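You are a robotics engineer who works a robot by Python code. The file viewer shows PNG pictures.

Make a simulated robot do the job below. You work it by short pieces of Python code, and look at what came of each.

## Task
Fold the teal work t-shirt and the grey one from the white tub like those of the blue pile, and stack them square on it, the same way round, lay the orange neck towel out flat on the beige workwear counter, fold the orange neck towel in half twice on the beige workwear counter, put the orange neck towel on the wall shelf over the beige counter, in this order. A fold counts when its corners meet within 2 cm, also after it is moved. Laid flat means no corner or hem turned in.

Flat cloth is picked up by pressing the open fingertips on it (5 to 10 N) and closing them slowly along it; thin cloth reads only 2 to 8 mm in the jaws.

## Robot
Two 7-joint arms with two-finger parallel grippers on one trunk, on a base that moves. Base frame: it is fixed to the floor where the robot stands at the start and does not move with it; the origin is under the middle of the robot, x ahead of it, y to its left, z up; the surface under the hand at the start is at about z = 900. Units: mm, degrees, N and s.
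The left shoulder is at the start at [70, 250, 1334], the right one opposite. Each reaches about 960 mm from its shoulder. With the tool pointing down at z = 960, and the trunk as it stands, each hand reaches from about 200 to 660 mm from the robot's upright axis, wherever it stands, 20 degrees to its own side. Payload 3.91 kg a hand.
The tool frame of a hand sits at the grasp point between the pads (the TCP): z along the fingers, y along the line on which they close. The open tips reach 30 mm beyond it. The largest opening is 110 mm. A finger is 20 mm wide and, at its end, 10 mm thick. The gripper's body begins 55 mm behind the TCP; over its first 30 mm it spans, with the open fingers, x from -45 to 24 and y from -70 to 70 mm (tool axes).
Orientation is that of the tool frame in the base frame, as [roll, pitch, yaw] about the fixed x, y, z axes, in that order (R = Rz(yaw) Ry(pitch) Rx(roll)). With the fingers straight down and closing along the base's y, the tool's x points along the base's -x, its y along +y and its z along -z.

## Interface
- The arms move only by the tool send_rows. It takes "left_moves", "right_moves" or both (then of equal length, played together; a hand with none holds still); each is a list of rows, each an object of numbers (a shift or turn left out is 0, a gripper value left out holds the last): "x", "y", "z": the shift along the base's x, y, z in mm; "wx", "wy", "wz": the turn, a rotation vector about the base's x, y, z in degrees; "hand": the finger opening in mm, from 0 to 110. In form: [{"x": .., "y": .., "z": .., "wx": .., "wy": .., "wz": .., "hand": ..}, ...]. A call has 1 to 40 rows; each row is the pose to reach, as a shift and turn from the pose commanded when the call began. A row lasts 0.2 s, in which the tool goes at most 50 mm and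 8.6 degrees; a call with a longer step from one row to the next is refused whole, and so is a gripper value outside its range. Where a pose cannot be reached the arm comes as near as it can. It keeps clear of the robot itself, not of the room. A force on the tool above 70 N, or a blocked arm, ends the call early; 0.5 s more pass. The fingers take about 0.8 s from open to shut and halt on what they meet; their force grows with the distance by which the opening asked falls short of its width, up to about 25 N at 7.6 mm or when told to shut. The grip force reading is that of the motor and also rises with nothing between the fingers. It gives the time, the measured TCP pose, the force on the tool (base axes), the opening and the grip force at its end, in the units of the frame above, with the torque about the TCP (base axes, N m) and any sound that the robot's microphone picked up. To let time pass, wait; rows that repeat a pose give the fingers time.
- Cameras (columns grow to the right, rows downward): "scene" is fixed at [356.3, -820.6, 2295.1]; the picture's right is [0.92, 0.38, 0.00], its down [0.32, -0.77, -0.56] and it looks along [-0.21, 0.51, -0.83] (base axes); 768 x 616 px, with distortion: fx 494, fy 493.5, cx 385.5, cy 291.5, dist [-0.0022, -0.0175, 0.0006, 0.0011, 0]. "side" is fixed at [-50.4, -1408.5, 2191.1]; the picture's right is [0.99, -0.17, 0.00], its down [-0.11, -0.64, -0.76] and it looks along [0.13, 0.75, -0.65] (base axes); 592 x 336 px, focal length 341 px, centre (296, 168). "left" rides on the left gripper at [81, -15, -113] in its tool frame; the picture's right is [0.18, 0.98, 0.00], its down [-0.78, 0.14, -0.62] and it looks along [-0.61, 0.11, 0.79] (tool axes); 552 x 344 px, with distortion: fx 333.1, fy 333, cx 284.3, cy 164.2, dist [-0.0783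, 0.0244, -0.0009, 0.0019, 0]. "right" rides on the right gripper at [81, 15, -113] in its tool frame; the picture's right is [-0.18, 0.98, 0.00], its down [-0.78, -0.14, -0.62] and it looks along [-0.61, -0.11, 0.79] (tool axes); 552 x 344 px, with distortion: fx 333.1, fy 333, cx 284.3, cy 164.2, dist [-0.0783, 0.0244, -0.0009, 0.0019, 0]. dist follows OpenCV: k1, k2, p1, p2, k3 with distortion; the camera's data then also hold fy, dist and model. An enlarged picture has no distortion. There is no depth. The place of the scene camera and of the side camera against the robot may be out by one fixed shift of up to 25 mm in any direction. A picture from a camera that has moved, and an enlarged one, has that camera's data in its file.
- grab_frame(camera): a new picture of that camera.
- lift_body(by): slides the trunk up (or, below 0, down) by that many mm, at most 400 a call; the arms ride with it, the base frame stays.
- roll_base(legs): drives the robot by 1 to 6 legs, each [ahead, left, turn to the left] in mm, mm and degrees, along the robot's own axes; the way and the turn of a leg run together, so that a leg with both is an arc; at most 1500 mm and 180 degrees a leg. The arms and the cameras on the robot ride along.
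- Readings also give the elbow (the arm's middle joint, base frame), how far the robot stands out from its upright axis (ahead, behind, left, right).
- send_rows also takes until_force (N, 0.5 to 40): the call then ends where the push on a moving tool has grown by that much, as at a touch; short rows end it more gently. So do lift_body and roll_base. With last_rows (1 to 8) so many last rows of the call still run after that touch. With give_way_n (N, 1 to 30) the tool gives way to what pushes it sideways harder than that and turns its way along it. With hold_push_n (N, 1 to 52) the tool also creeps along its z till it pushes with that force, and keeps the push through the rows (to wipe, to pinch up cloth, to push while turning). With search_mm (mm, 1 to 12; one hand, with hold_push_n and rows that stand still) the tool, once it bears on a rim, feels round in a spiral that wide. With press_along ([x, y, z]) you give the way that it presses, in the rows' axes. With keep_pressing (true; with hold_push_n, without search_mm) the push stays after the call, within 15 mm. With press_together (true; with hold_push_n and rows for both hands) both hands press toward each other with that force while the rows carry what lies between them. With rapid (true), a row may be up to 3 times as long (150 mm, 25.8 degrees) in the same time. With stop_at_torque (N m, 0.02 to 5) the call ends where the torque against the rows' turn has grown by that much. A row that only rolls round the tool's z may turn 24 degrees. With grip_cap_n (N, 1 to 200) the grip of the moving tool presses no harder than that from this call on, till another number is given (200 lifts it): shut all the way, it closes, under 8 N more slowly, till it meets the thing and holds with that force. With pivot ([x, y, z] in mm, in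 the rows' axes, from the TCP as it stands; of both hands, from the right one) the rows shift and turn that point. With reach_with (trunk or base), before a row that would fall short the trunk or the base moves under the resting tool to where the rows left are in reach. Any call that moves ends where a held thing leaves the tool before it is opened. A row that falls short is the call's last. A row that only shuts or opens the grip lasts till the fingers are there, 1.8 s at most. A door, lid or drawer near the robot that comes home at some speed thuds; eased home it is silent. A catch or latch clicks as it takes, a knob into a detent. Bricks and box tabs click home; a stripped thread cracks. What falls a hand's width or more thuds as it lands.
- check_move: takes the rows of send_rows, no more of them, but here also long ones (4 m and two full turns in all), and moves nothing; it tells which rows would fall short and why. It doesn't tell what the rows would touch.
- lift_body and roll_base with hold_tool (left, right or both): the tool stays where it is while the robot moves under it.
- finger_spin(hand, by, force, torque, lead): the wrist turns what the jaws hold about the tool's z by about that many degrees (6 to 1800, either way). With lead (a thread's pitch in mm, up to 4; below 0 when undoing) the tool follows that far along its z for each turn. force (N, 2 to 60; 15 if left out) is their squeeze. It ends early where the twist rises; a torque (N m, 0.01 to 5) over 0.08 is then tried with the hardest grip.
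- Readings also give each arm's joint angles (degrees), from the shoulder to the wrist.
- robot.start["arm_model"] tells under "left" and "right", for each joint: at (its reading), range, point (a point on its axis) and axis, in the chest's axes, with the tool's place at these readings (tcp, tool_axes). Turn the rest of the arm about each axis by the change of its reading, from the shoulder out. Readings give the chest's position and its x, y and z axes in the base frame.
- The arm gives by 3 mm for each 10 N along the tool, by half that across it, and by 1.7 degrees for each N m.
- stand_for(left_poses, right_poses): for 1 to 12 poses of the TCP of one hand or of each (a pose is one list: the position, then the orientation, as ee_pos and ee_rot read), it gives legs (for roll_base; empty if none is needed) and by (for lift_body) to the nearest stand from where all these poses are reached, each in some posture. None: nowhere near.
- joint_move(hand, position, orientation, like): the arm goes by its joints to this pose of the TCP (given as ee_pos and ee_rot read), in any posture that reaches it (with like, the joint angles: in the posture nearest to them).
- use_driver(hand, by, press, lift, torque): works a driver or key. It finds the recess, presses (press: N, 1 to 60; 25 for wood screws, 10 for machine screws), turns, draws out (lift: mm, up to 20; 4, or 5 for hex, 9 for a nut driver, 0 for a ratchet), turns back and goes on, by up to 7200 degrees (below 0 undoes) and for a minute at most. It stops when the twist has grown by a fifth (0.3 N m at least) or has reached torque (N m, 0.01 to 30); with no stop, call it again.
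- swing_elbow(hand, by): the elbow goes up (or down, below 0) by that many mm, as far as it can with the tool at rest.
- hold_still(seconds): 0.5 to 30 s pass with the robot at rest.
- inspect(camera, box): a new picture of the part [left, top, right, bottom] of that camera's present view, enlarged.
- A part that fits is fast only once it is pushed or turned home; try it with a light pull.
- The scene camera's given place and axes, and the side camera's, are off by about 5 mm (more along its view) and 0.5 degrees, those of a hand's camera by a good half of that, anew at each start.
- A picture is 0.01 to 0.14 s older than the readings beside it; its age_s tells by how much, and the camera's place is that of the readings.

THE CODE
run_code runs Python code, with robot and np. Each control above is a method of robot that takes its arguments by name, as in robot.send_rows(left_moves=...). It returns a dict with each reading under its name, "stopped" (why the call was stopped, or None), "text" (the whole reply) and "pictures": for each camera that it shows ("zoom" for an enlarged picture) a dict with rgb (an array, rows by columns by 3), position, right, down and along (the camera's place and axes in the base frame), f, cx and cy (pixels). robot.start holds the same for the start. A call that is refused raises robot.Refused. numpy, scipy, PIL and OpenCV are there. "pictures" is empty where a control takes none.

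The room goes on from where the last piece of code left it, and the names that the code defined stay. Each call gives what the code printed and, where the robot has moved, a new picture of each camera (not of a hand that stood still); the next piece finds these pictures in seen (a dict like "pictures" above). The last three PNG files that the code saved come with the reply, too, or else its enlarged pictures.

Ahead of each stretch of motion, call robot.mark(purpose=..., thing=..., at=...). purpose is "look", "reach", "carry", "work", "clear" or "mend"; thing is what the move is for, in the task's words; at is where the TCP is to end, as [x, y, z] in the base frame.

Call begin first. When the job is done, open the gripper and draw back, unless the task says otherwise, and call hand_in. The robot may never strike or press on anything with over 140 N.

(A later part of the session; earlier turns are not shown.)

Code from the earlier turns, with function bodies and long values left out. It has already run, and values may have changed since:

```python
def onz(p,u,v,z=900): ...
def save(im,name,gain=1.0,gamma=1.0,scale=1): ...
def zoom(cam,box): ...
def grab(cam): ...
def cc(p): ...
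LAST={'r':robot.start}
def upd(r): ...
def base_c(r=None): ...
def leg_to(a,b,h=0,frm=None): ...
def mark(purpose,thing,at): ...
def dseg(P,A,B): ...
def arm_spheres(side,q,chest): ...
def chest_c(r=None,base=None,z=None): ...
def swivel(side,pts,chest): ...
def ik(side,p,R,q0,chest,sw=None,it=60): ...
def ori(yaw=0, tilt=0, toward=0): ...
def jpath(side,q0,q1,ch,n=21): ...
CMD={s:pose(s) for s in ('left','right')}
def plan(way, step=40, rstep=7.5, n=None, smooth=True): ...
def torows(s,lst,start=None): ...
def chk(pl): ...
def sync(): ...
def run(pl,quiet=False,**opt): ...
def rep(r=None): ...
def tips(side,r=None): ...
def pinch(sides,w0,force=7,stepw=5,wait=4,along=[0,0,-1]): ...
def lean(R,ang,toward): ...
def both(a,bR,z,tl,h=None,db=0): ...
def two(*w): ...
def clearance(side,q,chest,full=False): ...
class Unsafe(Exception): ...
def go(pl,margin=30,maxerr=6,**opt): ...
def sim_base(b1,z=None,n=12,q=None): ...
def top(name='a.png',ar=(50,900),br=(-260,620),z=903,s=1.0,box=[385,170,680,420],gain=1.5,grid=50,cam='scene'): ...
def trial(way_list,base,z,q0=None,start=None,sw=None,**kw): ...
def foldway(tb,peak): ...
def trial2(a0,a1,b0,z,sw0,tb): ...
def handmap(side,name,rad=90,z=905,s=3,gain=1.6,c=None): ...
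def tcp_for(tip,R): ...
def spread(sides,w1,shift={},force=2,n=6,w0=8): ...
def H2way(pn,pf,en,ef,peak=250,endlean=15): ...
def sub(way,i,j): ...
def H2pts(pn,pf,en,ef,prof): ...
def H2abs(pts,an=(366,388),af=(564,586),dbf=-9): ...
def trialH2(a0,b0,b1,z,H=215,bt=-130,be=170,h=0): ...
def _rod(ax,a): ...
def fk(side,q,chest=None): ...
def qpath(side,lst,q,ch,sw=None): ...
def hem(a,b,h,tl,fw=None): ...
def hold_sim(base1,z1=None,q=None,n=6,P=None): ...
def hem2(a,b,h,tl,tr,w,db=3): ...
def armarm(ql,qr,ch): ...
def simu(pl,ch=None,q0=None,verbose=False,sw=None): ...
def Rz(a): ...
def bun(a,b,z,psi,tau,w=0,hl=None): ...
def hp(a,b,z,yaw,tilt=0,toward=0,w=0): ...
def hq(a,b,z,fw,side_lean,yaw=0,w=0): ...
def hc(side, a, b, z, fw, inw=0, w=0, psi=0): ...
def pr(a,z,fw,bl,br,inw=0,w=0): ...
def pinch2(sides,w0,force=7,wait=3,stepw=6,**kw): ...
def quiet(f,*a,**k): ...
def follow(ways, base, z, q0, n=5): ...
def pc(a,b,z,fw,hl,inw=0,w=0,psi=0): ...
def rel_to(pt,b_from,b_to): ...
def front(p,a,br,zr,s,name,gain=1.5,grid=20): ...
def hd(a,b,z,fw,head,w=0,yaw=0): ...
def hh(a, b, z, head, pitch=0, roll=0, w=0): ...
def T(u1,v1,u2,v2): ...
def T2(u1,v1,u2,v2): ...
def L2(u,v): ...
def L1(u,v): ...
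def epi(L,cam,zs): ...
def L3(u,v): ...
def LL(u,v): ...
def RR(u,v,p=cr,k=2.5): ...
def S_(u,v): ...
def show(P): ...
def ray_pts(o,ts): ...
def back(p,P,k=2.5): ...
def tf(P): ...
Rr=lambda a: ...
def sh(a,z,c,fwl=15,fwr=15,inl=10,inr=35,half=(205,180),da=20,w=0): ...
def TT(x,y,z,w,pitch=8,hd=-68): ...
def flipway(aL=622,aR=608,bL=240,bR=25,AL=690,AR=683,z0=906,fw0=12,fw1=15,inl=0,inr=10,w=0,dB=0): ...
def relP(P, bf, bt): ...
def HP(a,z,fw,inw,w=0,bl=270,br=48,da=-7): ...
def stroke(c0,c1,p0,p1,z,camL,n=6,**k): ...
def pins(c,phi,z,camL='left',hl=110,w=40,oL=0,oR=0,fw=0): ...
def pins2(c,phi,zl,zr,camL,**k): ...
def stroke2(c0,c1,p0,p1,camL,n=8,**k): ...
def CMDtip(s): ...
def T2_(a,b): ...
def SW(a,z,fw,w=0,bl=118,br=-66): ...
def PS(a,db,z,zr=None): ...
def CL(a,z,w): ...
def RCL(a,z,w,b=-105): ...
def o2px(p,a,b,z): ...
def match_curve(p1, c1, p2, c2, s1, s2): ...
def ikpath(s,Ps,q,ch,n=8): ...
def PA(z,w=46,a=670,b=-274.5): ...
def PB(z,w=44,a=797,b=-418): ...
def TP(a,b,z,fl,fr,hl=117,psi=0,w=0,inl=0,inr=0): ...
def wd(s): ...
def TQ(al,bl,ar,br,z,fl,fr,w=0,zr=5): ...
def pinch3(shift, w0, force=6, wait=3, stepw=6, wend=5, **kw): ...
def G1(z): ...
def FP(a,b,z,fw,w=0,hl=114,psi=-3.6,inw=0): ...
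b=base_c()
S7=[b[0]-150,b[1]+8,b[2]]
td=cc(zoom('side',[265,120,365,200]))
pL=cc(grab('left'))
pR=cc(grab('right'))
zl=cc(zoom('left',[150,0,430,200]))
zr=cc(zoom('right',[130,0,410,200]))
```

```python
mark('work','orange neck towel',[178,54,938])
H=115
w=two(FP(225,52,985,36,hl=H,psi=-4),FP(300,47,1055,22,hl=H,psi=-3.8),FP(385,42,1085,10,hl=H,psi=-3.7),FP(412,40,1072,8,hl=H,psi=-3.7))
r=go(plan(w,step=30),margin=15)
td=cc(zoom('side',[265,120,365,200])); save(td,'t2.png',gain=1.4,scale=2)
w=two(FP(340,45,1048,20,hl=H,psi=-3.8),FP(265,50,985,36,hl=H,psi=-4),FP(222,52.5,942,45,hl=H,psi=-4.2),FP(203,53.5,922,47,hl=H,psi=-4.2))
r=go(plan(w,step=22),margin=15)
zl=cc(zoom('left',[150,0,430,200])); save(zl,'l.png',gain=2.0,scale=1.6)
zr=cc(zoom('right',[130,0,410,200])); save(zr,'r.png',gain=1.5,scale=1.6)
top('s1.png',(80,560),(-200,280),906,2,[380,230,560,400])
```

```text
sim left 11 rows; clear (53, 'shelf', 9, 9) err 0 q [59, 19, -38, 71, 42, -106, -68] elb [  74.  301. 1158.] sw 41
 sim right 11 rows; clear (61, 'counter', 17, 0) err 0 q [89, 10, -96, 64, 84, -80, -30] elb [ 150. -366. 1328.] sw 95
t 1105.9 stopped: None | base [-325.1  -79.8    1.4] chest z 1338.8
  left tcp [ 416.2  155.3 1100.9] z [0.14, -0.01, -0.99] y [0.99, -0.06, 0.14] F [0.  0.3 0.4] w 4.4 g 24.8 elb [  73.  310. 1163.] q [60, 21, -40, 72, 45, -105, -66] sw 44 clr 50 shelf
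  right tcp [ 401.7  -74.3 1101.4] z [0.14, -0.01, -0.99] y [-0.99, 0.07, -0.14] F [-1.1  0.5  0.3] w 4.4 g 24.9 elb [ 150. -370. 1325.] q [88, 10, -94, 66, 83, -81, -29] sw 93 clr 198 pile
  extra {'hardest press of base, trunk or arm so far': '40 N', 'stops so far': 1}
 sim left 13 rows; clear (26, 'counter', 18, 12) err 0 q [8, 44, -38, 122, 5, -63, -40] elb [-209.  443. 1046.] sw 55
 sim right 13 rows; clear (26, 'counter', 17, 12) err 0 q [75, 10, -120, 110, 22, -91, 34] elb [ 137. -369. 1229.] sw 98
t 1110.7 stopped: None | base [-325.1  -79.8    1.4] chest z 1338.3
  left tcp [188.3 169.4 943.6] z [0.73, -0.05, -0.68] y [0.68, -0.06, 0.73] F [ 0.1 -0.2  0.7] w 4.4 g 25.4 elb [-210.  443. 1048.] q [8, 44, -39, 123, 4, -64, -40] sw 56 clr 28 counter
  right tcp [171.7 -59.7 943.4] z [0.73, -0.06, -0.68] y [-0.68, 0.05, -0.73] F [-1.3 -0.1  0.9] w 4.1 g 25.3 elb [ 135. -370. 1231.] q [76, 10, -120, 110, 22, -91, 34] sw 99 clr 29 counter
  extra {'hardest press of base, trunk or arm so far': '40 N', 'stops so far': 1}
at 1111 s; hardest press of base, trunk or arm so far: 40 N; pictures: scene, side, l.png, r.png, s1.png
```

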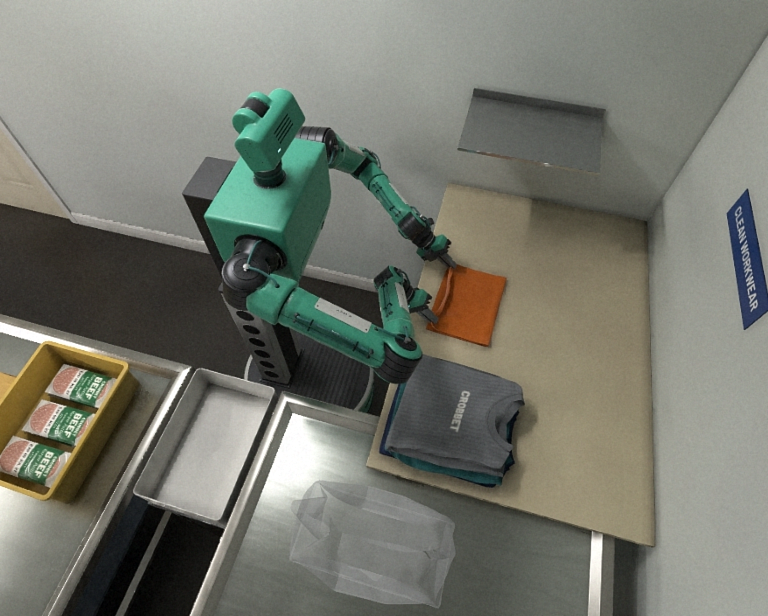

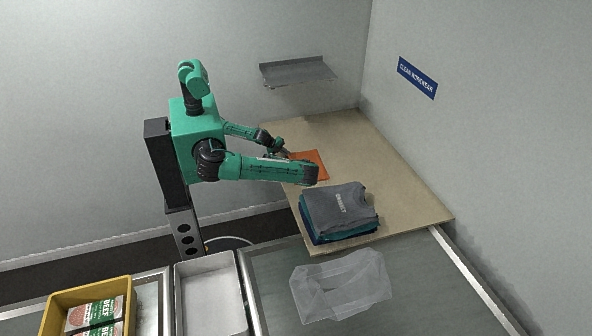

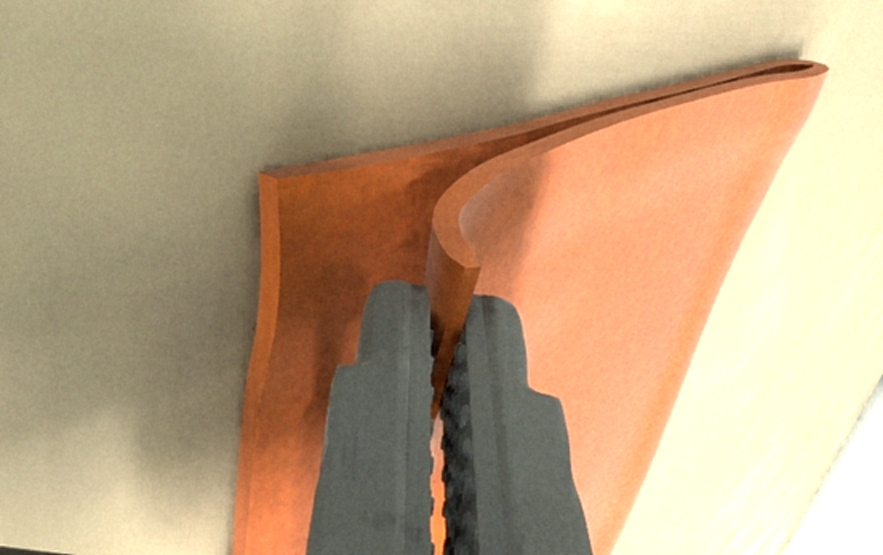

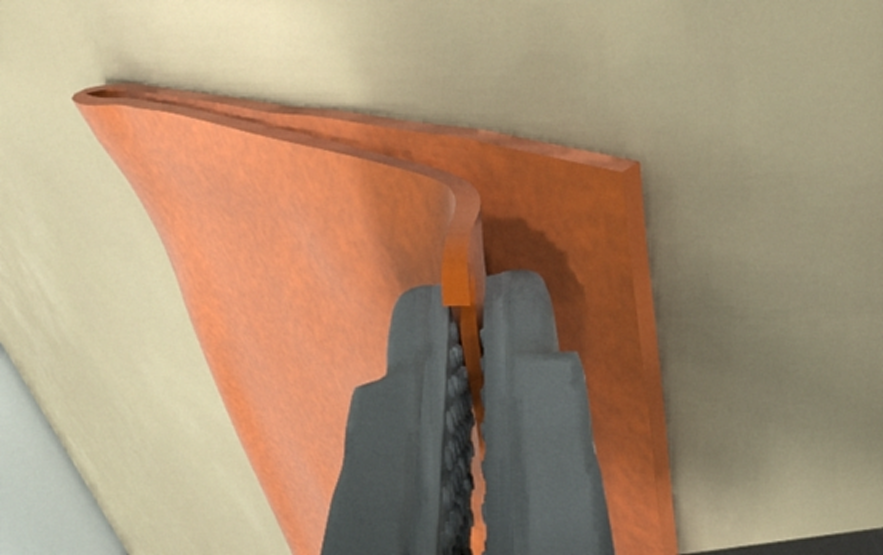

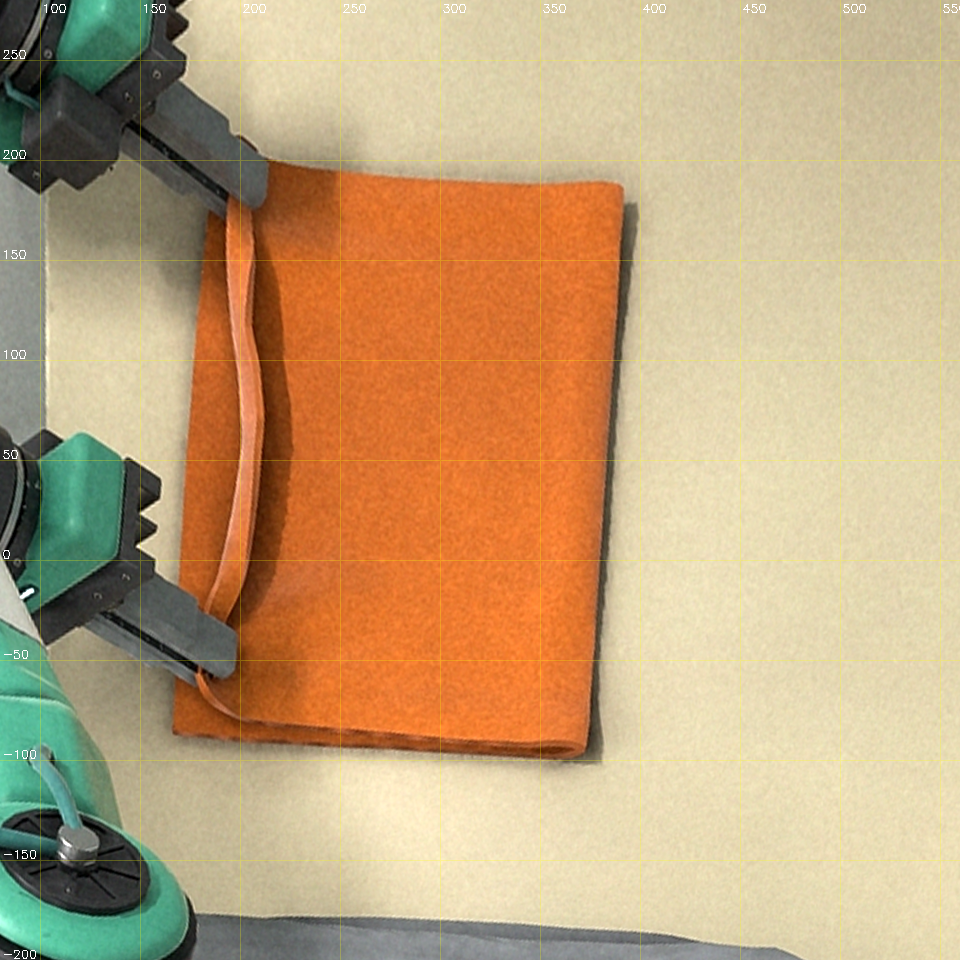

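```python
r=go(plan(two(FP(198,51.5,917,51,hl=115.5,psi=-4.2)),step=8,rstep=4),margin=10,quiet=True)
mark('clear','orange neck towel',[120,52,990])
e=Rz(-4.2)@np.array([1.,0,0])
seq=[FP(199,51.5,920,51,12,hl=115.5,psi=-4.2),FP(199,51.5,924,51,22,hl=115.5,psi=-4.2),FP(192,52,925,51,22,hl=115.5,psi=-4.2),FP(180,53,925,51,22,hl=115.5,psi=-4.2),FP(166,54,926,51,22,hl=115.5,psi=-4.2),FP(154,55,932,50,22,hl=115.5,psi=-4.2),FP(146,55,950,46,22,hl=115.5,psi=-4.2),FP(144,55,975,41,22,hl=115.5,psi=-4.2)]
r=go(two(*seq),margin=10)
zl=cc(grab('left')); save(zl,'l.png',gain=2.0,scale=1.6)
zr=cc(grab('right')); save(zr,'r.png',gain=1.5,scale=1.6)
top('s1.png',(80,560),(-200,280),908,2,[380,230,560,400])
```

```text
sim left 2 rows; clear (14, 'counter', 18, 1) err 0 q [5, 44, -38, 122, -2, -59, -38] elb [-225.  442. 1042.] sw 55
 sim right 2 rows; clear (16, 'counter', 17, 1) err 0 q [74, 9, -122, 110, 18, -93, 37] elb [ 134. -362. 1222.] sw 99
 sim left 8 rows; clear (17, 'counter', 18, 0) err 0 q [8, 49, -36, 135, 13, -76, -40] elb [-215.  468. 1069.] sw 58
 sim right 8 rows; clear (19, 'counter', 17, 0) err 0 q [77, 11, -113, 121, 31, -98, 34] elb [ 138. -374. 1244.] sw 93
t 1114.7 stopped: None | base [-325.1  -79.8    1.4] chest z 1339.6
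  left tcp [133.9 172.  996.9] z [0.65, -0.05, -0.76] y [0.76, -0.06, 0.65] F [-0.1 -0.1  0.7] w 22.2 g 0.1 elb [-216.  467. 1073.] q [8, 49, -36, 135, 13, -76, -40] sw 58 clr 61 lwall
  right tcp [116.3 -58.  997.1] z [0.65, -0.05, -0.76] y [-0.76, 0.06, -0.65] F [-1.1  0.4  0.6] w 22.2 g 0.0 elb [ 137. -376. 1241.] q [77, 11, -113, 121, 30, -98, 33] sw 93 clr 106 counter
  extra {'hardest press of base, trunk or arm so far': '40 N', 'stops so far': 1}
at 1115 s; hardest press of base, trunk or arm so far: 40 N; pictures: scene, right, left, side, l.png, r.png, s1.png
```

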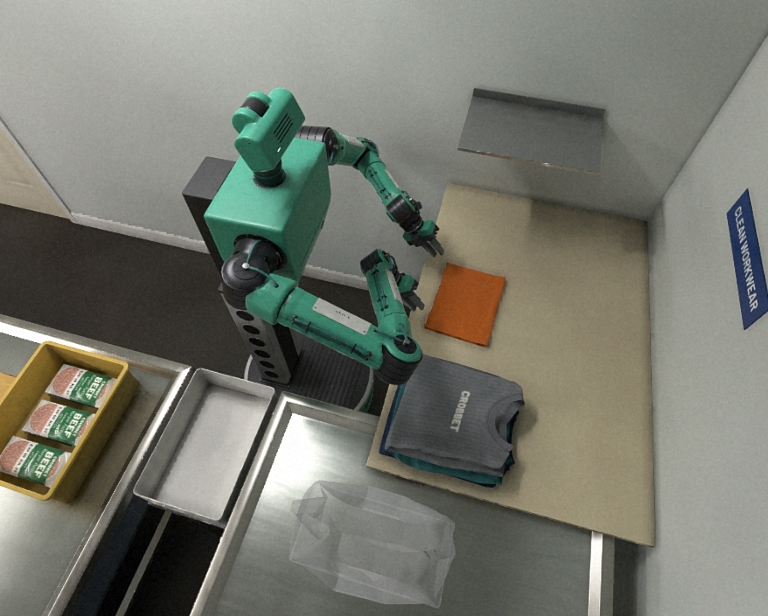

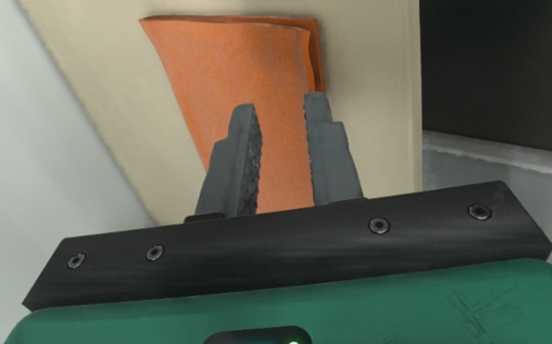

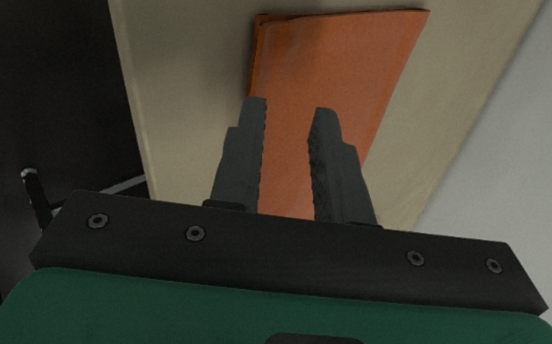

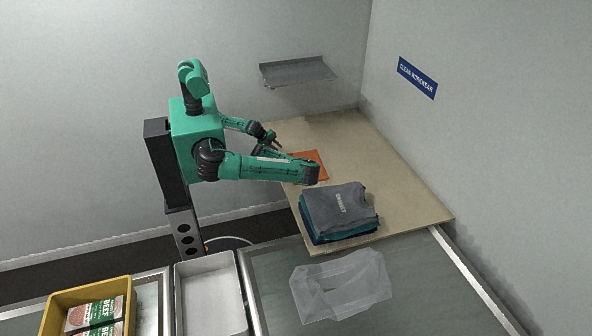

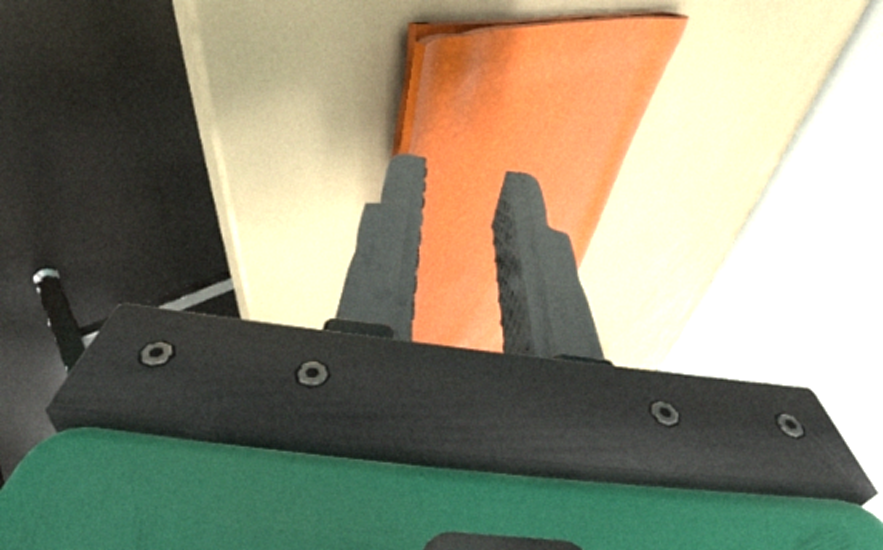

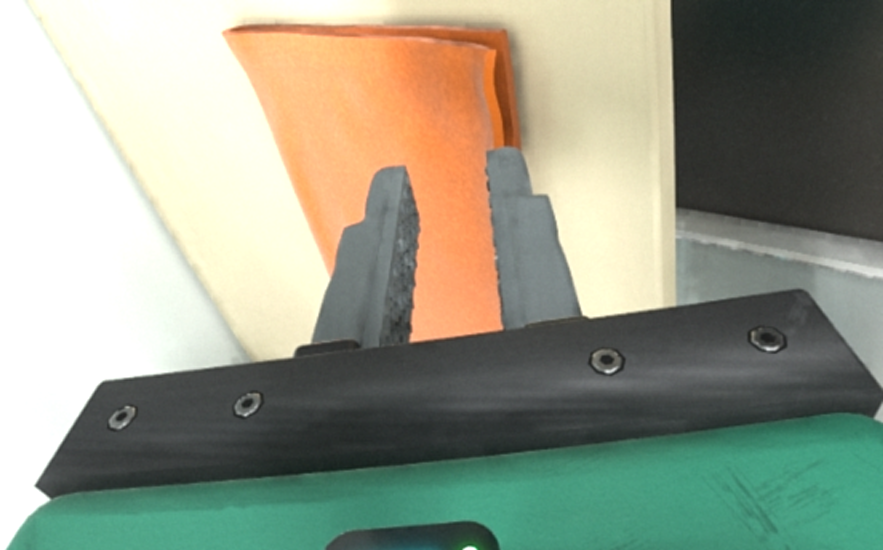

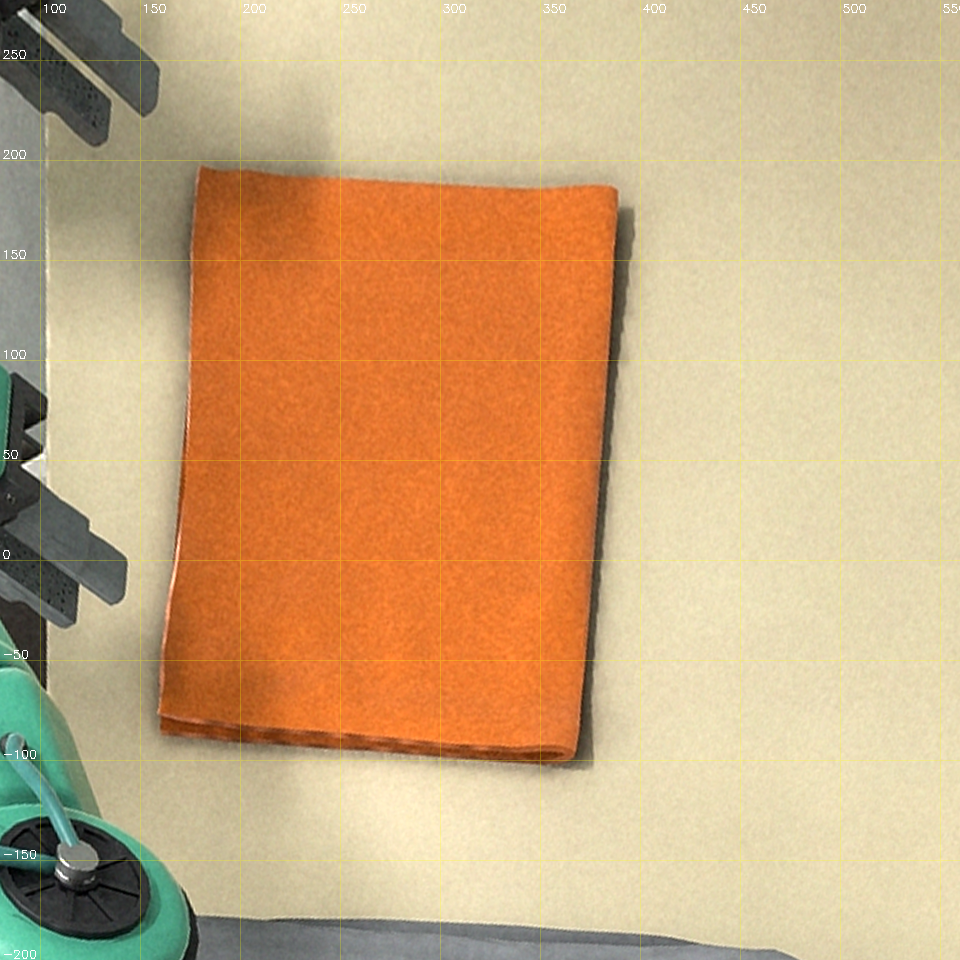

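```python
print(LAST['r']['stands out'])
def TD(pn,pf,z,roll,w=0,ap=10,psi=-3.6,dz=0):
    RL=Rz(psi)@lean(lean(ori(0),ap,0),roll,-90); RR=Rz(psi)@lean(lean(ori(180),ap,180),roll,-90)
    return ((tcp_for([pn[0],pn[1],z],RL),RL,w),(tcp_for([pf[0],pf[1],z+dz],RR),RR,w))
N0=np.array([188.,-56]); F0=np.array([345.,-67]); N1=np.array([205.,170]); F1=np.array([362.,162])
def TDs(t,z,roll,w=0,**k): return TD(N0+(N1-N0)*t,F0+(F1-F0)*t,z,roll,w,**k)
for B in ([-325,-80,1.4],[-260,-80,15],[-230,-80,30],[-200,-60,40]):
    print('==',B)
    q=trial([two((hp(170,60,1010,-45,20,0),hp(260,-90,1030,135,10,0)),TDs(0,960,0),TDs(0,908,0))],B,1339,step=40)
    q=trial([two(TDs(0.1,960,5),TDs(0.45,1010,20),TDs(0.8,960,40),TDs(1,922,48))],B,1339,q,step=30)
```

```text
[540.0, 290.0, 630.0, 390.0]
== [-325, -80, 1.4]
 sim left 16 rows; clear (72, 'counter', 17, 15) err 8 q [29, 9, -50, 102, 22, -106, 49] elb [ -57.  227. 1000.] sw 31
 sim right 16 rows; clear (72, 'counter', 17, 15) err 0 q [78, 3, -105, 49, 99, -76, -130] elb [ 140. -320. 1250.] sw 100
 arm-arm (37, 20, 20, 9)
 sim left 11 rows; clear (24, 'counter', 17, 10) err 0 q [10, 26, -3, 97, 74, -90, 11] elb [-185.  349.  989.] sw 31
 sim right 11 rows; clear (86, 'counter', 18, 10) err 375 q [74, -22, -118, 3, 88, -114, -124] elb [  93. -153. 1229.] sw -68
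== [-260, -80, 15]
 sim left 14 rows; clear (72, 'counter', 17, 13) err 15 q [31, 2, -63, 102, 22, -106, 50] elb [ -51.  232. 1001.] sw 31
 sim right 14 rows; clear (72, 'counter', 17, 13) err 0 q [83, 28, -112, 83, 97, -67, -109] elb [ 261. -379. 1288.] sw 106
 arm-arm (32, 20, 20, 7)
 sim left 11 rows; clear (24, 'counter', 17, 10) err 0 q [15, 23, -17, 98, 73, -90, 12] elb [-184.  353.  986.] sw 30
 sim right 11 rows; clear (64, 'counter', 18, 10) err 172 q [75, -18, -122, 15, 99, -113, -114] elb [ 183.  -76. 1233.] sw 116
== [-230, -80, 30]
 sim left 17 rows; clear (72, 'counter', 17, 16) err 12 q [27, -9, -68, 96, 17, -106, 40] elb [-95. 192. 994.] sw 24
 sim right 17 rows; clear (72, 'counter', 17, 16) err 0 q [87, 50, -120, 102, 92, -60, -97] elb [ 336. -382. 1318.] sw 111
 arm-arm (29, 20, 20, 10)
 sim left 11 rows; clear (24, 'counter', 17, 10) err 0 q [21, 7, -22, 91, 64, -99, 6] elb [-178.  285.  974.] sw 15
 sim right 11 rows; clear (34, 'counter', 18, 10) err 19 q [70, -20, -129, 3, 105, -114, -119] elb [ 178.   40. 1199.] sw -58
 arm-arm (52, 20, 20, 10)
== [-200, -60, 40]
 sim left 20 rows; clear (72, 'counter', 17, 19) err 12 q [23, -16, -75, 94, 13, -106, 37] elb [-109.  176.  992.] sw 19
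 sim right 20 rows; clear (72, 'counter', 17, 19) err 113 q [91, 67, -128, 115, 85, -57, -91] elb [ 375. -377. 1331.] sw 114
 arm-arm (28, 20, 20, 13)
 sim left 11 rows; clear (24, 'counter', 17, 10) err 0 q [21, -2, -27, 89, 58, -103, 4] elb [-173.  260.  972.] sw 9
 sim right 11 rows; clear (24, 'counter', 18, 10) err 0 q [81, 8, -126, 50, 114, -105, -93] elb [ 337.   17. 1267.] sw 121
at 1115 s; hardest press of base, trunk or arm so far: 40 N; pictures: none, as the robot has not moved
```

```python
def TE(pn,pf,z,roll,w=0,ap=10,psi=-3.6,dz=0):
    # right hand near, left hand far; roll>0: tips point toward +b
    RR=Rz(psi)@lean(lean(ori(0),ap,0),roll,90); RL=Rz(psi)@lean(lean(ori(-180),ap,180),roll,90)
    return ((tcp_for([pf[0],pf[1],z+dz],RL),RL,w),(tcp_for([pn[0],pn[1],z],RR),RR,w))
N0=np.array([206.,160]); F0=np.array([361.,153]); N1=np.array([188.,-65]); F1=np.array([343.,-76])
def TEs(t,z,roll,w=0,**k): return TE(N0+(N1-N0)*t,F0+(F1-F0)*t,z,roll,w,**k)
for B in ([-325,-80,1.4],[-260,-60,-5],[-240,-30,-12],[-240,0,-20]):
    print('==',B)
    q=trial([two((hp(290,190,1010,-135,10,0),hp(170,40,1000,45,20,0)),TEs(0,960,0),TEs(0,908,0))],B,1339,step=40)
    q=trial([two(TEs(0.1,960,5),TEs(0.45,1010,18),TEs(0.8,960,32),TEs(1,922,38))],B,1339,q,step=30)
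    print({s:clearance(s,q[s],chest_c(base=B,z=1339),True)['pile'] for s in q})
```

```text
== [-325, -80, 1.4]
 sim left 16 rows; clear (45, 'shelf', 11, 7) err 0 q [59, 21, -62, 57, 62, -96, -155] elb [  65.  309. 1154.] sw 63
 sim right 16 rows; clear (72, 'counter', 18, 15) err 0 q [57, -15, -81, 63, 44, -88, 81] elb [  68. -194. 1136.] sw 58
 arm-arm (-7, 10, 14, 15)
 sim left 11 rows; clear (31, 'counter', 17, 10) err 119 q [68, -22, -84, 3, 44, -100, -146] elb [  80.   12. 1208.] sw -105
 sim right 11 rows; clear (29, 'pile', 18, 10) err 0 q [37, 33, -64, 109, 52, -57, 71] elb [ -29. -524. 1069.] sw 58
 arm-arm (2, 10, 14, 0)
{'left': (77, 14), 'right': (29, 18)}
== [-260, -60, -5]
 sim left 15 rows; clear (36, 'shelf', 11, 6) err 0 q [49, 36, -57, 82, 63, -99, -142] elb [ 108.  380. 1129.] sw 64
 sim right 15 rows; clear (54, 'pile', 7, 14) err 0 q [52, -18, -84, 72, 40, -93, 84] elb [  94. -200. 1109.] sw 54
 arm-arm (39, 10, 14, 14)
 sim left 11 rows; clear (16, 'shelf', 7, 4) err 0 q [68, -5, -93, 50, 64, -113, -118] elb [ 192.   97. 1192.] sw 82
 sim right 11 rows; clear (29, 'pile', 18, 10) err 0 q [33, 31, -65, 115, 48, -60, 71] elb [ -30. -521. 1050.] sw 54
 arm-arm (48, 11, 14, 0)
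{'left': (17, 17), 'right': (29, 18)}
== [-240, -30, -12]
 sim left 14 rows; clear (11, 'lwall', 7, 2) err 0 q [42, 44, -52, 92, 65, -99, -135] elb [ 140.  416. 1124.] sw 66
 sim right 14 rows; clear (50, 'pile', 7, 13) err 0 q [50, -20, -86, 75, 39, -94, 82] elb [  84. -198. 1100.] sw 52
 arm-arm (43, 20, 20, 8)
 sim left 11 rows; clear (1, 'shelf', 5, 4) err 0 q [69, 3, -94, 59, 70, -114, -109] elb [ 244.  121. 1194.] sw 84
 sim right 11 rows; clear (29, 'pile', 18, 10) err 0 q [33, 29, -66, 114, 51, -62, 64] elb [ -61. -502. 1043.] sw 53
 arm-arm (59, 20, 20, 0)
{'left': (17, 17), 'right': (29, 18)}
== [-240, 0, -20]
 sim left 14 rows; clear (-17, 'strut', 7, 7) err 0 q [35, 51, -46, 98, 66, -97, -129] elb [ 166.  438. 1130.] sw 68
 sim right 14 rows; clear (67, 'pile', 7, 13) err 17 q [50, -22, -90, 74, 40, -93, 78] elb [  58. -195. 1106.] sw 54
 arm-arm (40, 20, 20, 7)
 sim left 11 rows; clear (-8, 'shelf', 5, 4) err 0 q [69, 10, -93, 64, 73, -114, -103] elb [ 275.  131. 1194.] sw 85
 sim right 11 rows; clear (29, 'pile', 18, 10) err 0 q [37, 24, -68, 110, 57, -63, 56] elb [ -98. -475. 1045.] sw 52
 arm-arm (58, 20, 20, 0)
{'left': (17, 17), 'right': (29, 18)}
at 1115 s; hardest press of base, trunk or arm so far: 40 N; pictures: none, as the robot has not moved
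```

```python
mark('reach','orange neck towel',[274,48,940])
c0=np.array([274.,48])
way=two((hc('left',150,200,1000,25,0,42,-2),hp(210,-10,1000,45,20,0,80)),(hc('left',190,255,1010,10,0,42,0),hp(c0[0],c0[1],960,-3.5,0,0,108)),(hc('left',190,255,1010,10,0,42,0),hp(c0[0],c0[1],920,-3.5,0,0,108)))
pl=plan(way,step=35,rstep=8); o=simu(pl)
q=trial([{'right':[hp(c0[0],c0[1],910,-3.5),hp(278,40,910,45),hp(282,30,910,90)]}],base_c(),1339,{s:o[s] for s in ('left','right')})
```

```text
sim left 14 rows; clear (30, 'shelf', 14, 13) err 0 q [28, 49, -30, 117, 53, -102, -51] elb [-124.  473. 1110.] sw 57
 sim right 14 rows; clear (84, 'counter', 17, 13) err 0 q [62, -2, -78, 65, 59, -89, 69] elb [ 105. -281. 1156.] sw 64
 sim right 13 rows; clear (74, 'counter', 17, 11) err 0 q [67, 0, -88, 64, 69, -82, -24] elb [ 119. -298. 1187.] sw 76
at 1115 s; hardest press of base, trunk or arm so far: 40 N; pictures: none, as the robot has not moved
```

```python
Lh=hc('left',155,205,975,28,0,42,-2)
way=two((Lh,hp(210,-10,1000,45,20,0,80)),(Lh,hp(c0[0],c0[1],955,-3.5,0,0,108)),(Lh,hp(c0[0],c0[1],918,-3.5,0,0,108)))
r=go(plan(way,step=35,rstep=8),margin=40,quiet=True)
r=go(plan({'right':[hp(c0[0],c0[1],903,-3.5,0,0,108)]},step=6),margin=30,until_force=2.5,quiet=True); z=tips('right')[2]; print(tips('right'))
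mark('work','orange neck towel',[282,30,940])
P0=hp(c0[0],c0[1],z,-3.5,0,0,108); pl=plan({'right':[hp(277,42,z,28,0,0,108)]},rstep=5); pl['right']=[P0]*2+pl['right']
r=go(pl,margin=30,hold_push_n=4,press_along=[0,0,-1])
top('s1.png',(60,540),(-200,280),908,2,[380,230,560,400])
save(grab('left'),'l.png',gain=1.8,scale=1.6)
```

```text
sim left 14 rows; clear (49, 'lwall', 7, 4) err 0 q [14, 51, -33, 131, 31, -85, -43] elb [-188.  480. 1091.] sw 60
 sim right 14 rows; clear (82, 'counter', 17, 13) err 0 q [62, -2, -78, 64, 59, -89, 69] elb [ 104. -281. 1155.] sw 64
 sim right 3 rows; clear (67, 'counter', 17, 2) err 0 q [61, -3, -79, 63, 59, -87, 69] elb [ 103. -279. 1151.] sw 65
[273.8  47.9 910.3]
 sim right 9 rows; clear (74, 'counter', 18, 0) err 0 q [64, -1, -82, 64, 63, -86, 38] elb [ 111. -287. 1166.] sw 69
t 1122.3 stopped: None | base [-325.1  -79.8    1.4] chest z 1339.7
  left tcp [ 140.7  205.  1001.9] z [0.47, -0.01, -0.88] y [0.88, -0.03, 0.47] F [-0.2 -0.3  0.6] w 42.2 g 0.0 elb [-191.  477. 1090.] q [13, 51, -32, 132, 30, -86, -43] sw 60 clr 50 lwall
  right tcp [276.6  42.5 939.8] z [-0.0, 0.0, -1.0] y [-0.47, 0.88, 0.0] F [-0.5  0.6  3.1] w 108.0 g 0.1 elb [ 109. -290. 1163.] q [63, -1, -81, 65, 62, -87, 38] sw 68 clr 76 counter
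  extra {'hardest press of base, trunk or arm so far': '40 N', 'stops so far': 1}
at 1122 s; hardest press of base, trunk or arm so far: 40 N; pictures: scene, right, left, side, s1.png, l.png
```

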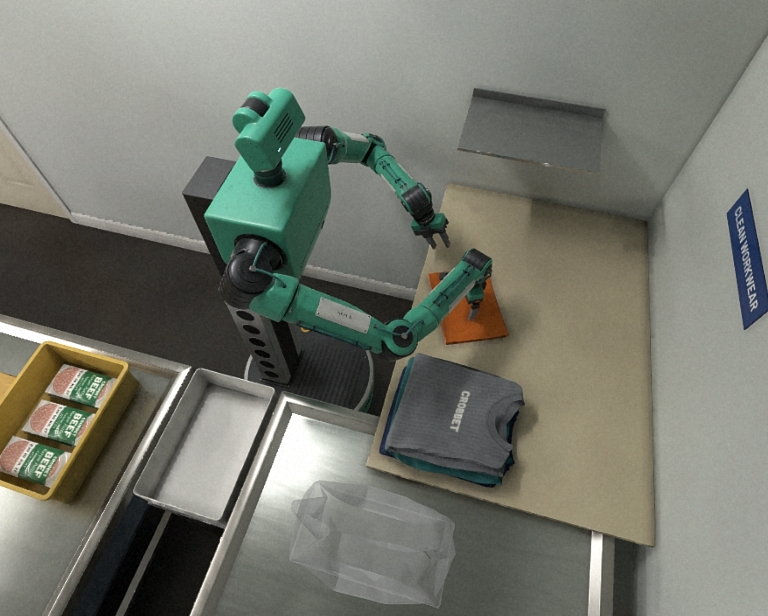

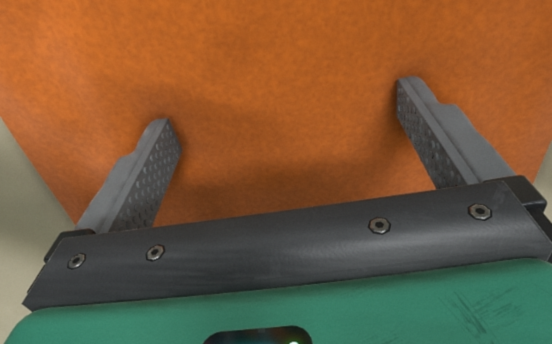

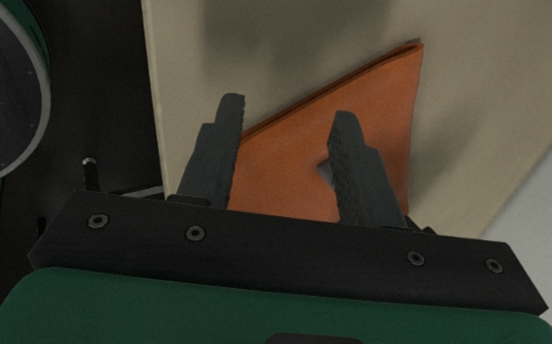

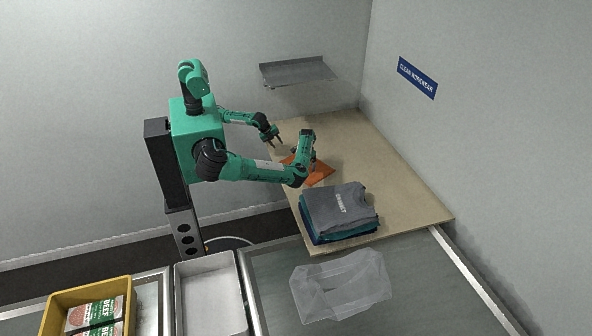

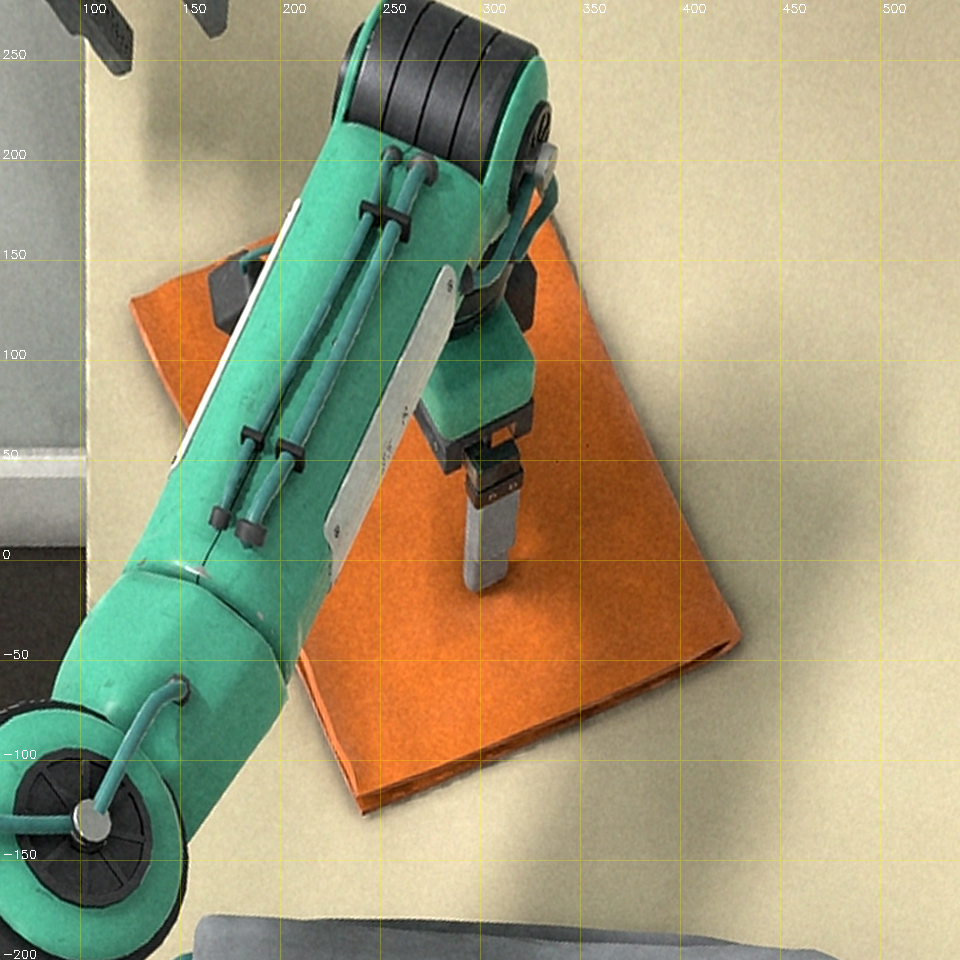

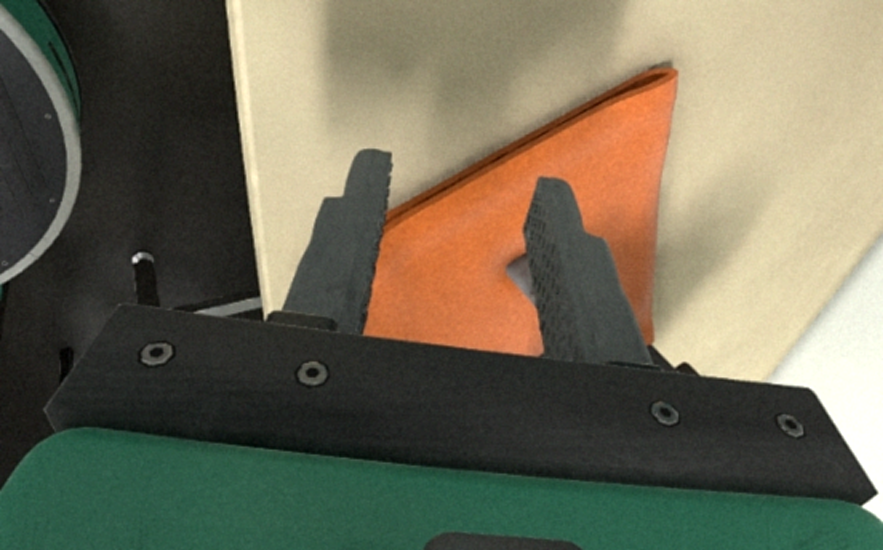

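```python
z=CMDtip('right')[2]
pl=plan({'right':[hp(285,28,z,93,0,0,108)]},rstep=5.5)
r=go(pl,margin=30,hold_push_n=4,press_along=[0,0,-1])
top('s1.png',(60,540),(-200,280),908,2,[380,230,560,400])
save(grab('left'),'l.png',gain=1.8,scale=1.6); save(grab('right'),'r.png',gain=1.3,scale=1.6)
```

```text
sim right 12 rows; clear (74, 'counter', 17, 11) err 0 q [67, 0, -88, 65, 68, -82, -27] elb [ 121. -300. 1187.] sw 76
t 1125.1 stopped: None | base [-325.1  -79.8    1.4] chest z 1339.7
  left tcp [ 140.5  205.  1001.9] z [0.47, -0.01, -0.88] y [0.88, -0.03, 0.47] F [-0.2 -0.2  0.7] w 42.2 g 0.0 elb [-191.  477. 1090.] q [13, 51, -32, 132, 30, -86, -43] sw 60 clr 51 lwall
  right tcp [285.1  27.8 939.3] z [0.01, 0.0, -1.0] y [-1.0, -0.05, -0.01] F [-1.1  0.3  5.1] w 107.7 g 0.0 elb [ 119. -304. 1181.] q [66, 1, -86, 66, 67, -83, -26] sw 74 clr 75 counter
  extra {'hardest press of base, trunk or arm so far': '40 N', 'stops so far': 1}
at 1125 s; hardest press of base, trunk or arm so far: 40 N; pictures: scene, right, side, s1.png, l.png, r.png
```

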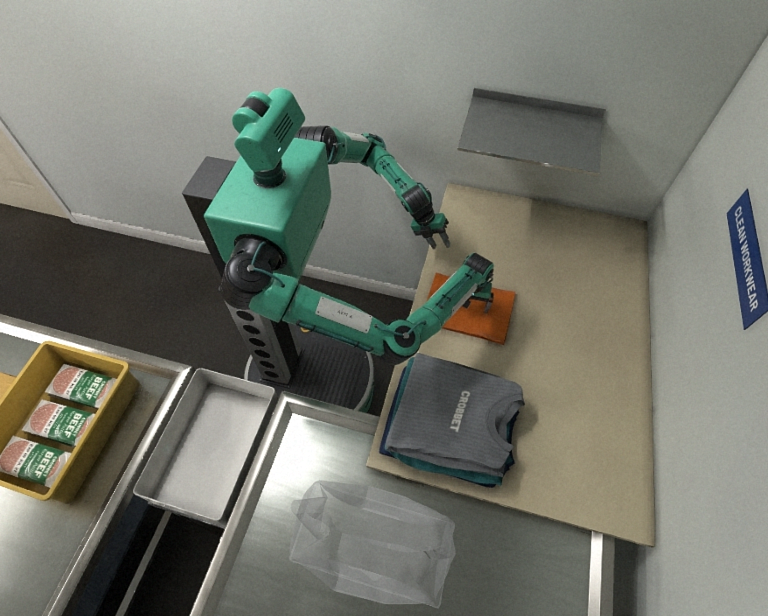

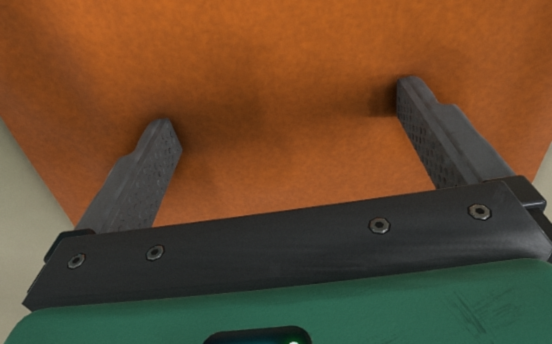

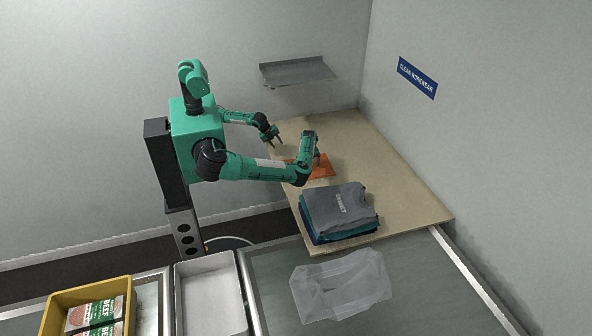

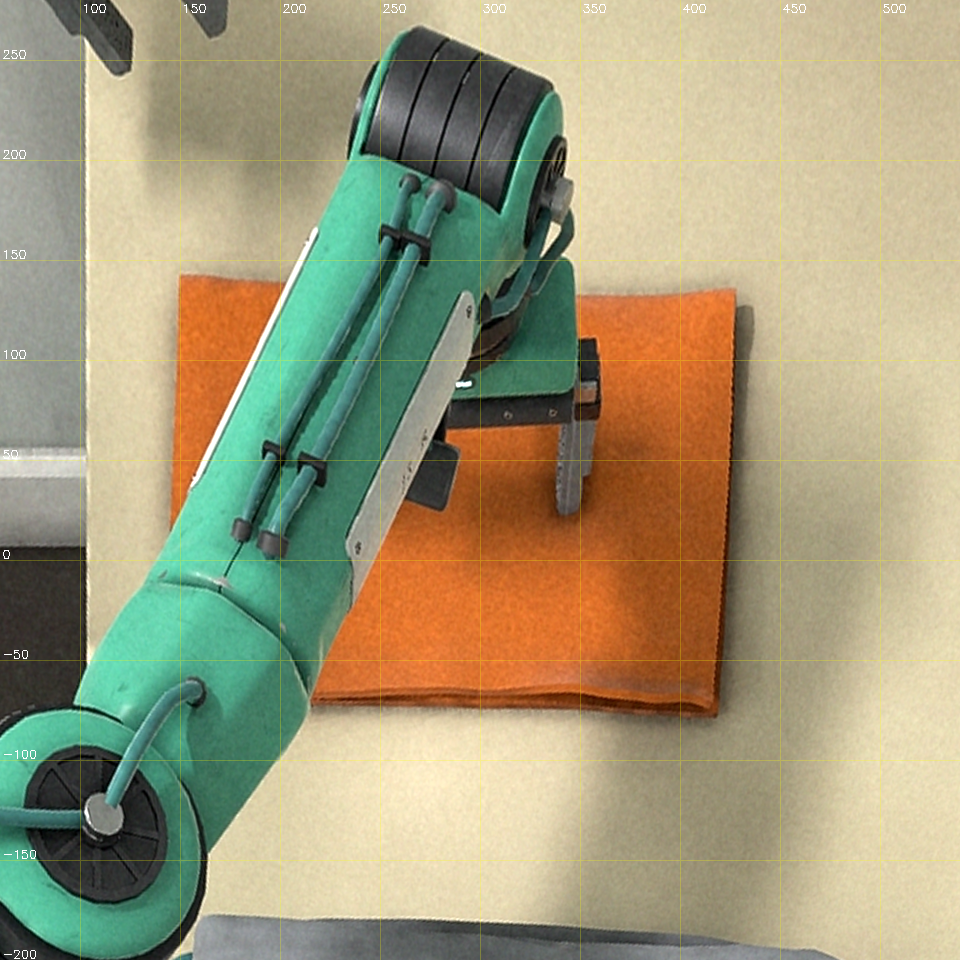

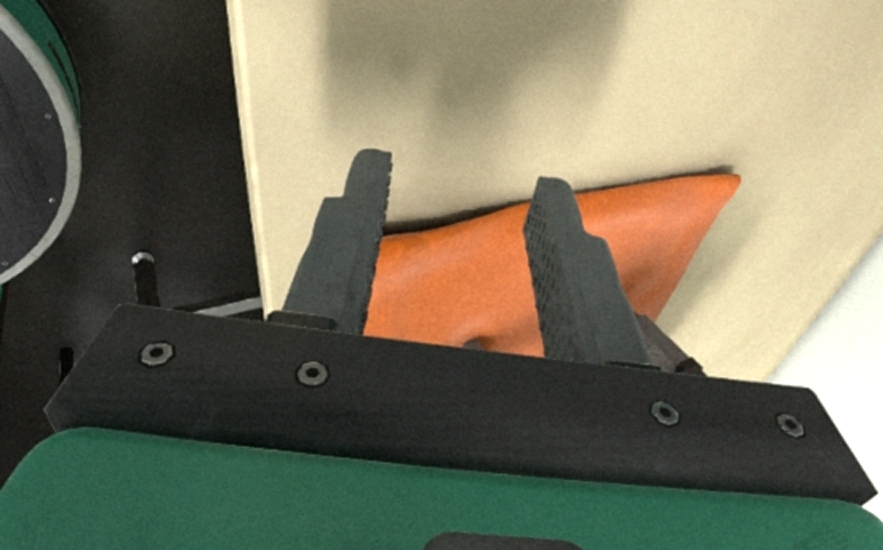

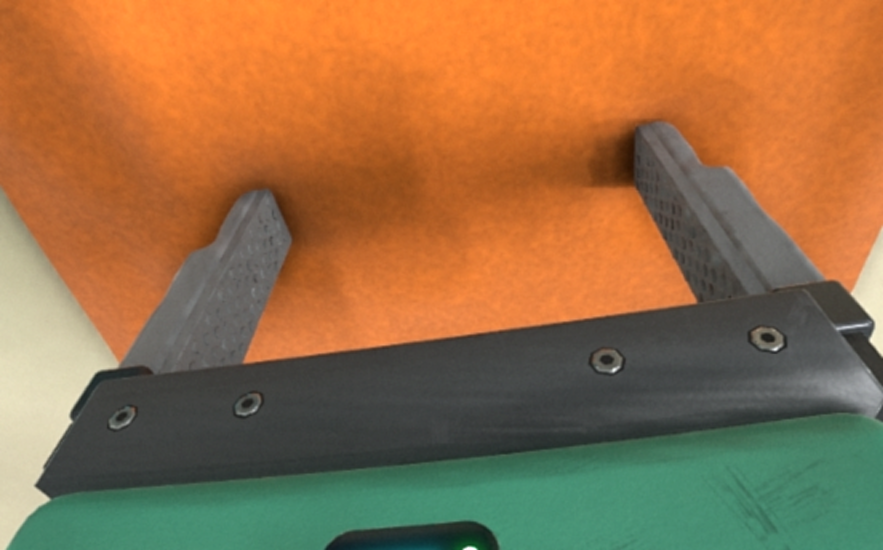

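```python
def F2(a,b,z,fw,w=0,hl=81,psi=-2.3,inw=7): return pc(a,b,z,fw,hl,inw,w,psi)
Lh=CMD['left']
w_app=two((hc('left',175,200,975,25,0,44,-2),hp(285,28,935,93,0,0,108)),(hc('left',300,150,965,10,5,46,-2),hc('right',350,-40,960,0,4,60,-2)),F2(408,27,945,-2.5,46))
q=trial([w_app,two(F2(408,27,908,-2.5,46))],base_c(),1339.7,step=35)
q=trial([two(F2(384,28,935,0),F2(350,29,990,10),F2(285,32,1010,22),F2(215,35,965,40),F2(175,37,926,49))],base_c(),1339.7,q,step=25)
```

```text
sim left 9 rows; clear (70, 'lwall', 7, 0) err 0 q [57, 13, -42, 53, 49, -96, -70] elb [  73.  257. 1139.] sw 43
 sim right 9 rows; clear (77, 'pile', 19, 8) err 0 q [71, 2, -78, 44, 75, -81, -46] elb [ 129. -314. 1211.] sw 72
 arm-arm (51, 20, 20, 8)
 sim left 2 rows; clear (71, 'counter', 17, 1) err 0 q [56, 12, -43, 49, 48, -92, -72] elb [  70.  249. 1130.] sw 43
 sim right 2 rows; clear (50, 'pile', 19, 1) err 0 q [68, 0, -79, 39, 75, -77, -49] elb [ 123. -300. 1197.] sw 72
 arm-arm (51, 20, 20, 0)
 sim left 14 rows; clear (32, 'counter', 18, 13) err 0 q [5, 42, -41, 126, 1, -60, -38] elb [-228.  430. 1035.] sw 51
 sim right 14 rows; clear (35, 'counter', 17, 13) err 0 q [59, 17, -105, 113, 4, -90, 17] elb [  82. -421. 1136.] sw 78
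 arm-arm (51, 20, 20, 0)
at 1125 s; hardest press of base, trunk or arm so far: 40 N; pictures: none, as the robot has not moved
```

```python
mark('reach','orange neck towel',[408,27,938])
r=go(plan(w_app,step=35),margin=35)
pL=handmap('left','l.png',rad=55,z=908,s=5,gain=2.0,c=[410,110]); pR=handmap('right','r.png',rad=55,z=908,s=5,gain=1.4,c=[400,-55])
top('s1.png',(60,540),(-200,280),908,2,[380,230,560,400])
```

```text
sim left 9 rows; clear (69, 'lwall', 7, 0) err 0 q [57, 13, -42, 54, 49, -96, -69] elb [  74.  260. 1136.] sw 42
 sim right 9 rows; clear (77, 'pile', 19, 8) err 0 q [70, 3, -78, 45, 75, -81, -46] elb [ 131. -317. 1210.] sw 73
 arm-arm (51, 20, 20, 8)
t 1128.2 stopped: None | base [-325.1  -79.8    1.4] chest z 1339.4
  left tcp [413.1 111.8 974.7] z [-0.05, -0.12, -0.99] y [1.0, -0.04, -0.05] F [-0.1  0.   1. ] w 46.2 g 0.1 elb [  72.  264. 1135.] q [56, 14, -43, 56, 49, -97, -69] sw 43 clr 100 shelf
  right tcp [406.1 -58.1 973.2] z [-0.04, 0.12, -0.99] y [-1.0, 0.03, 0.05] F [-1.4  0.6  0.4] w 45.9 g 0.1 elb [ 130. -323. 1209.] q [70, 4, -78, 47, 75, -81, -45] sw 72 clr 77 pile
  extra {'hardest press of base, trunk or arm so far': '40 N', 'stops so far': 1}
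left tips [411.5 108.2 945. ]
right tips [404.8 -54.4 943.5]
at 1128 s; hardest press of base, trunk or arm so far: 40 N; pictures: scene, right, left, side, l.png, r.png, s1.png
```

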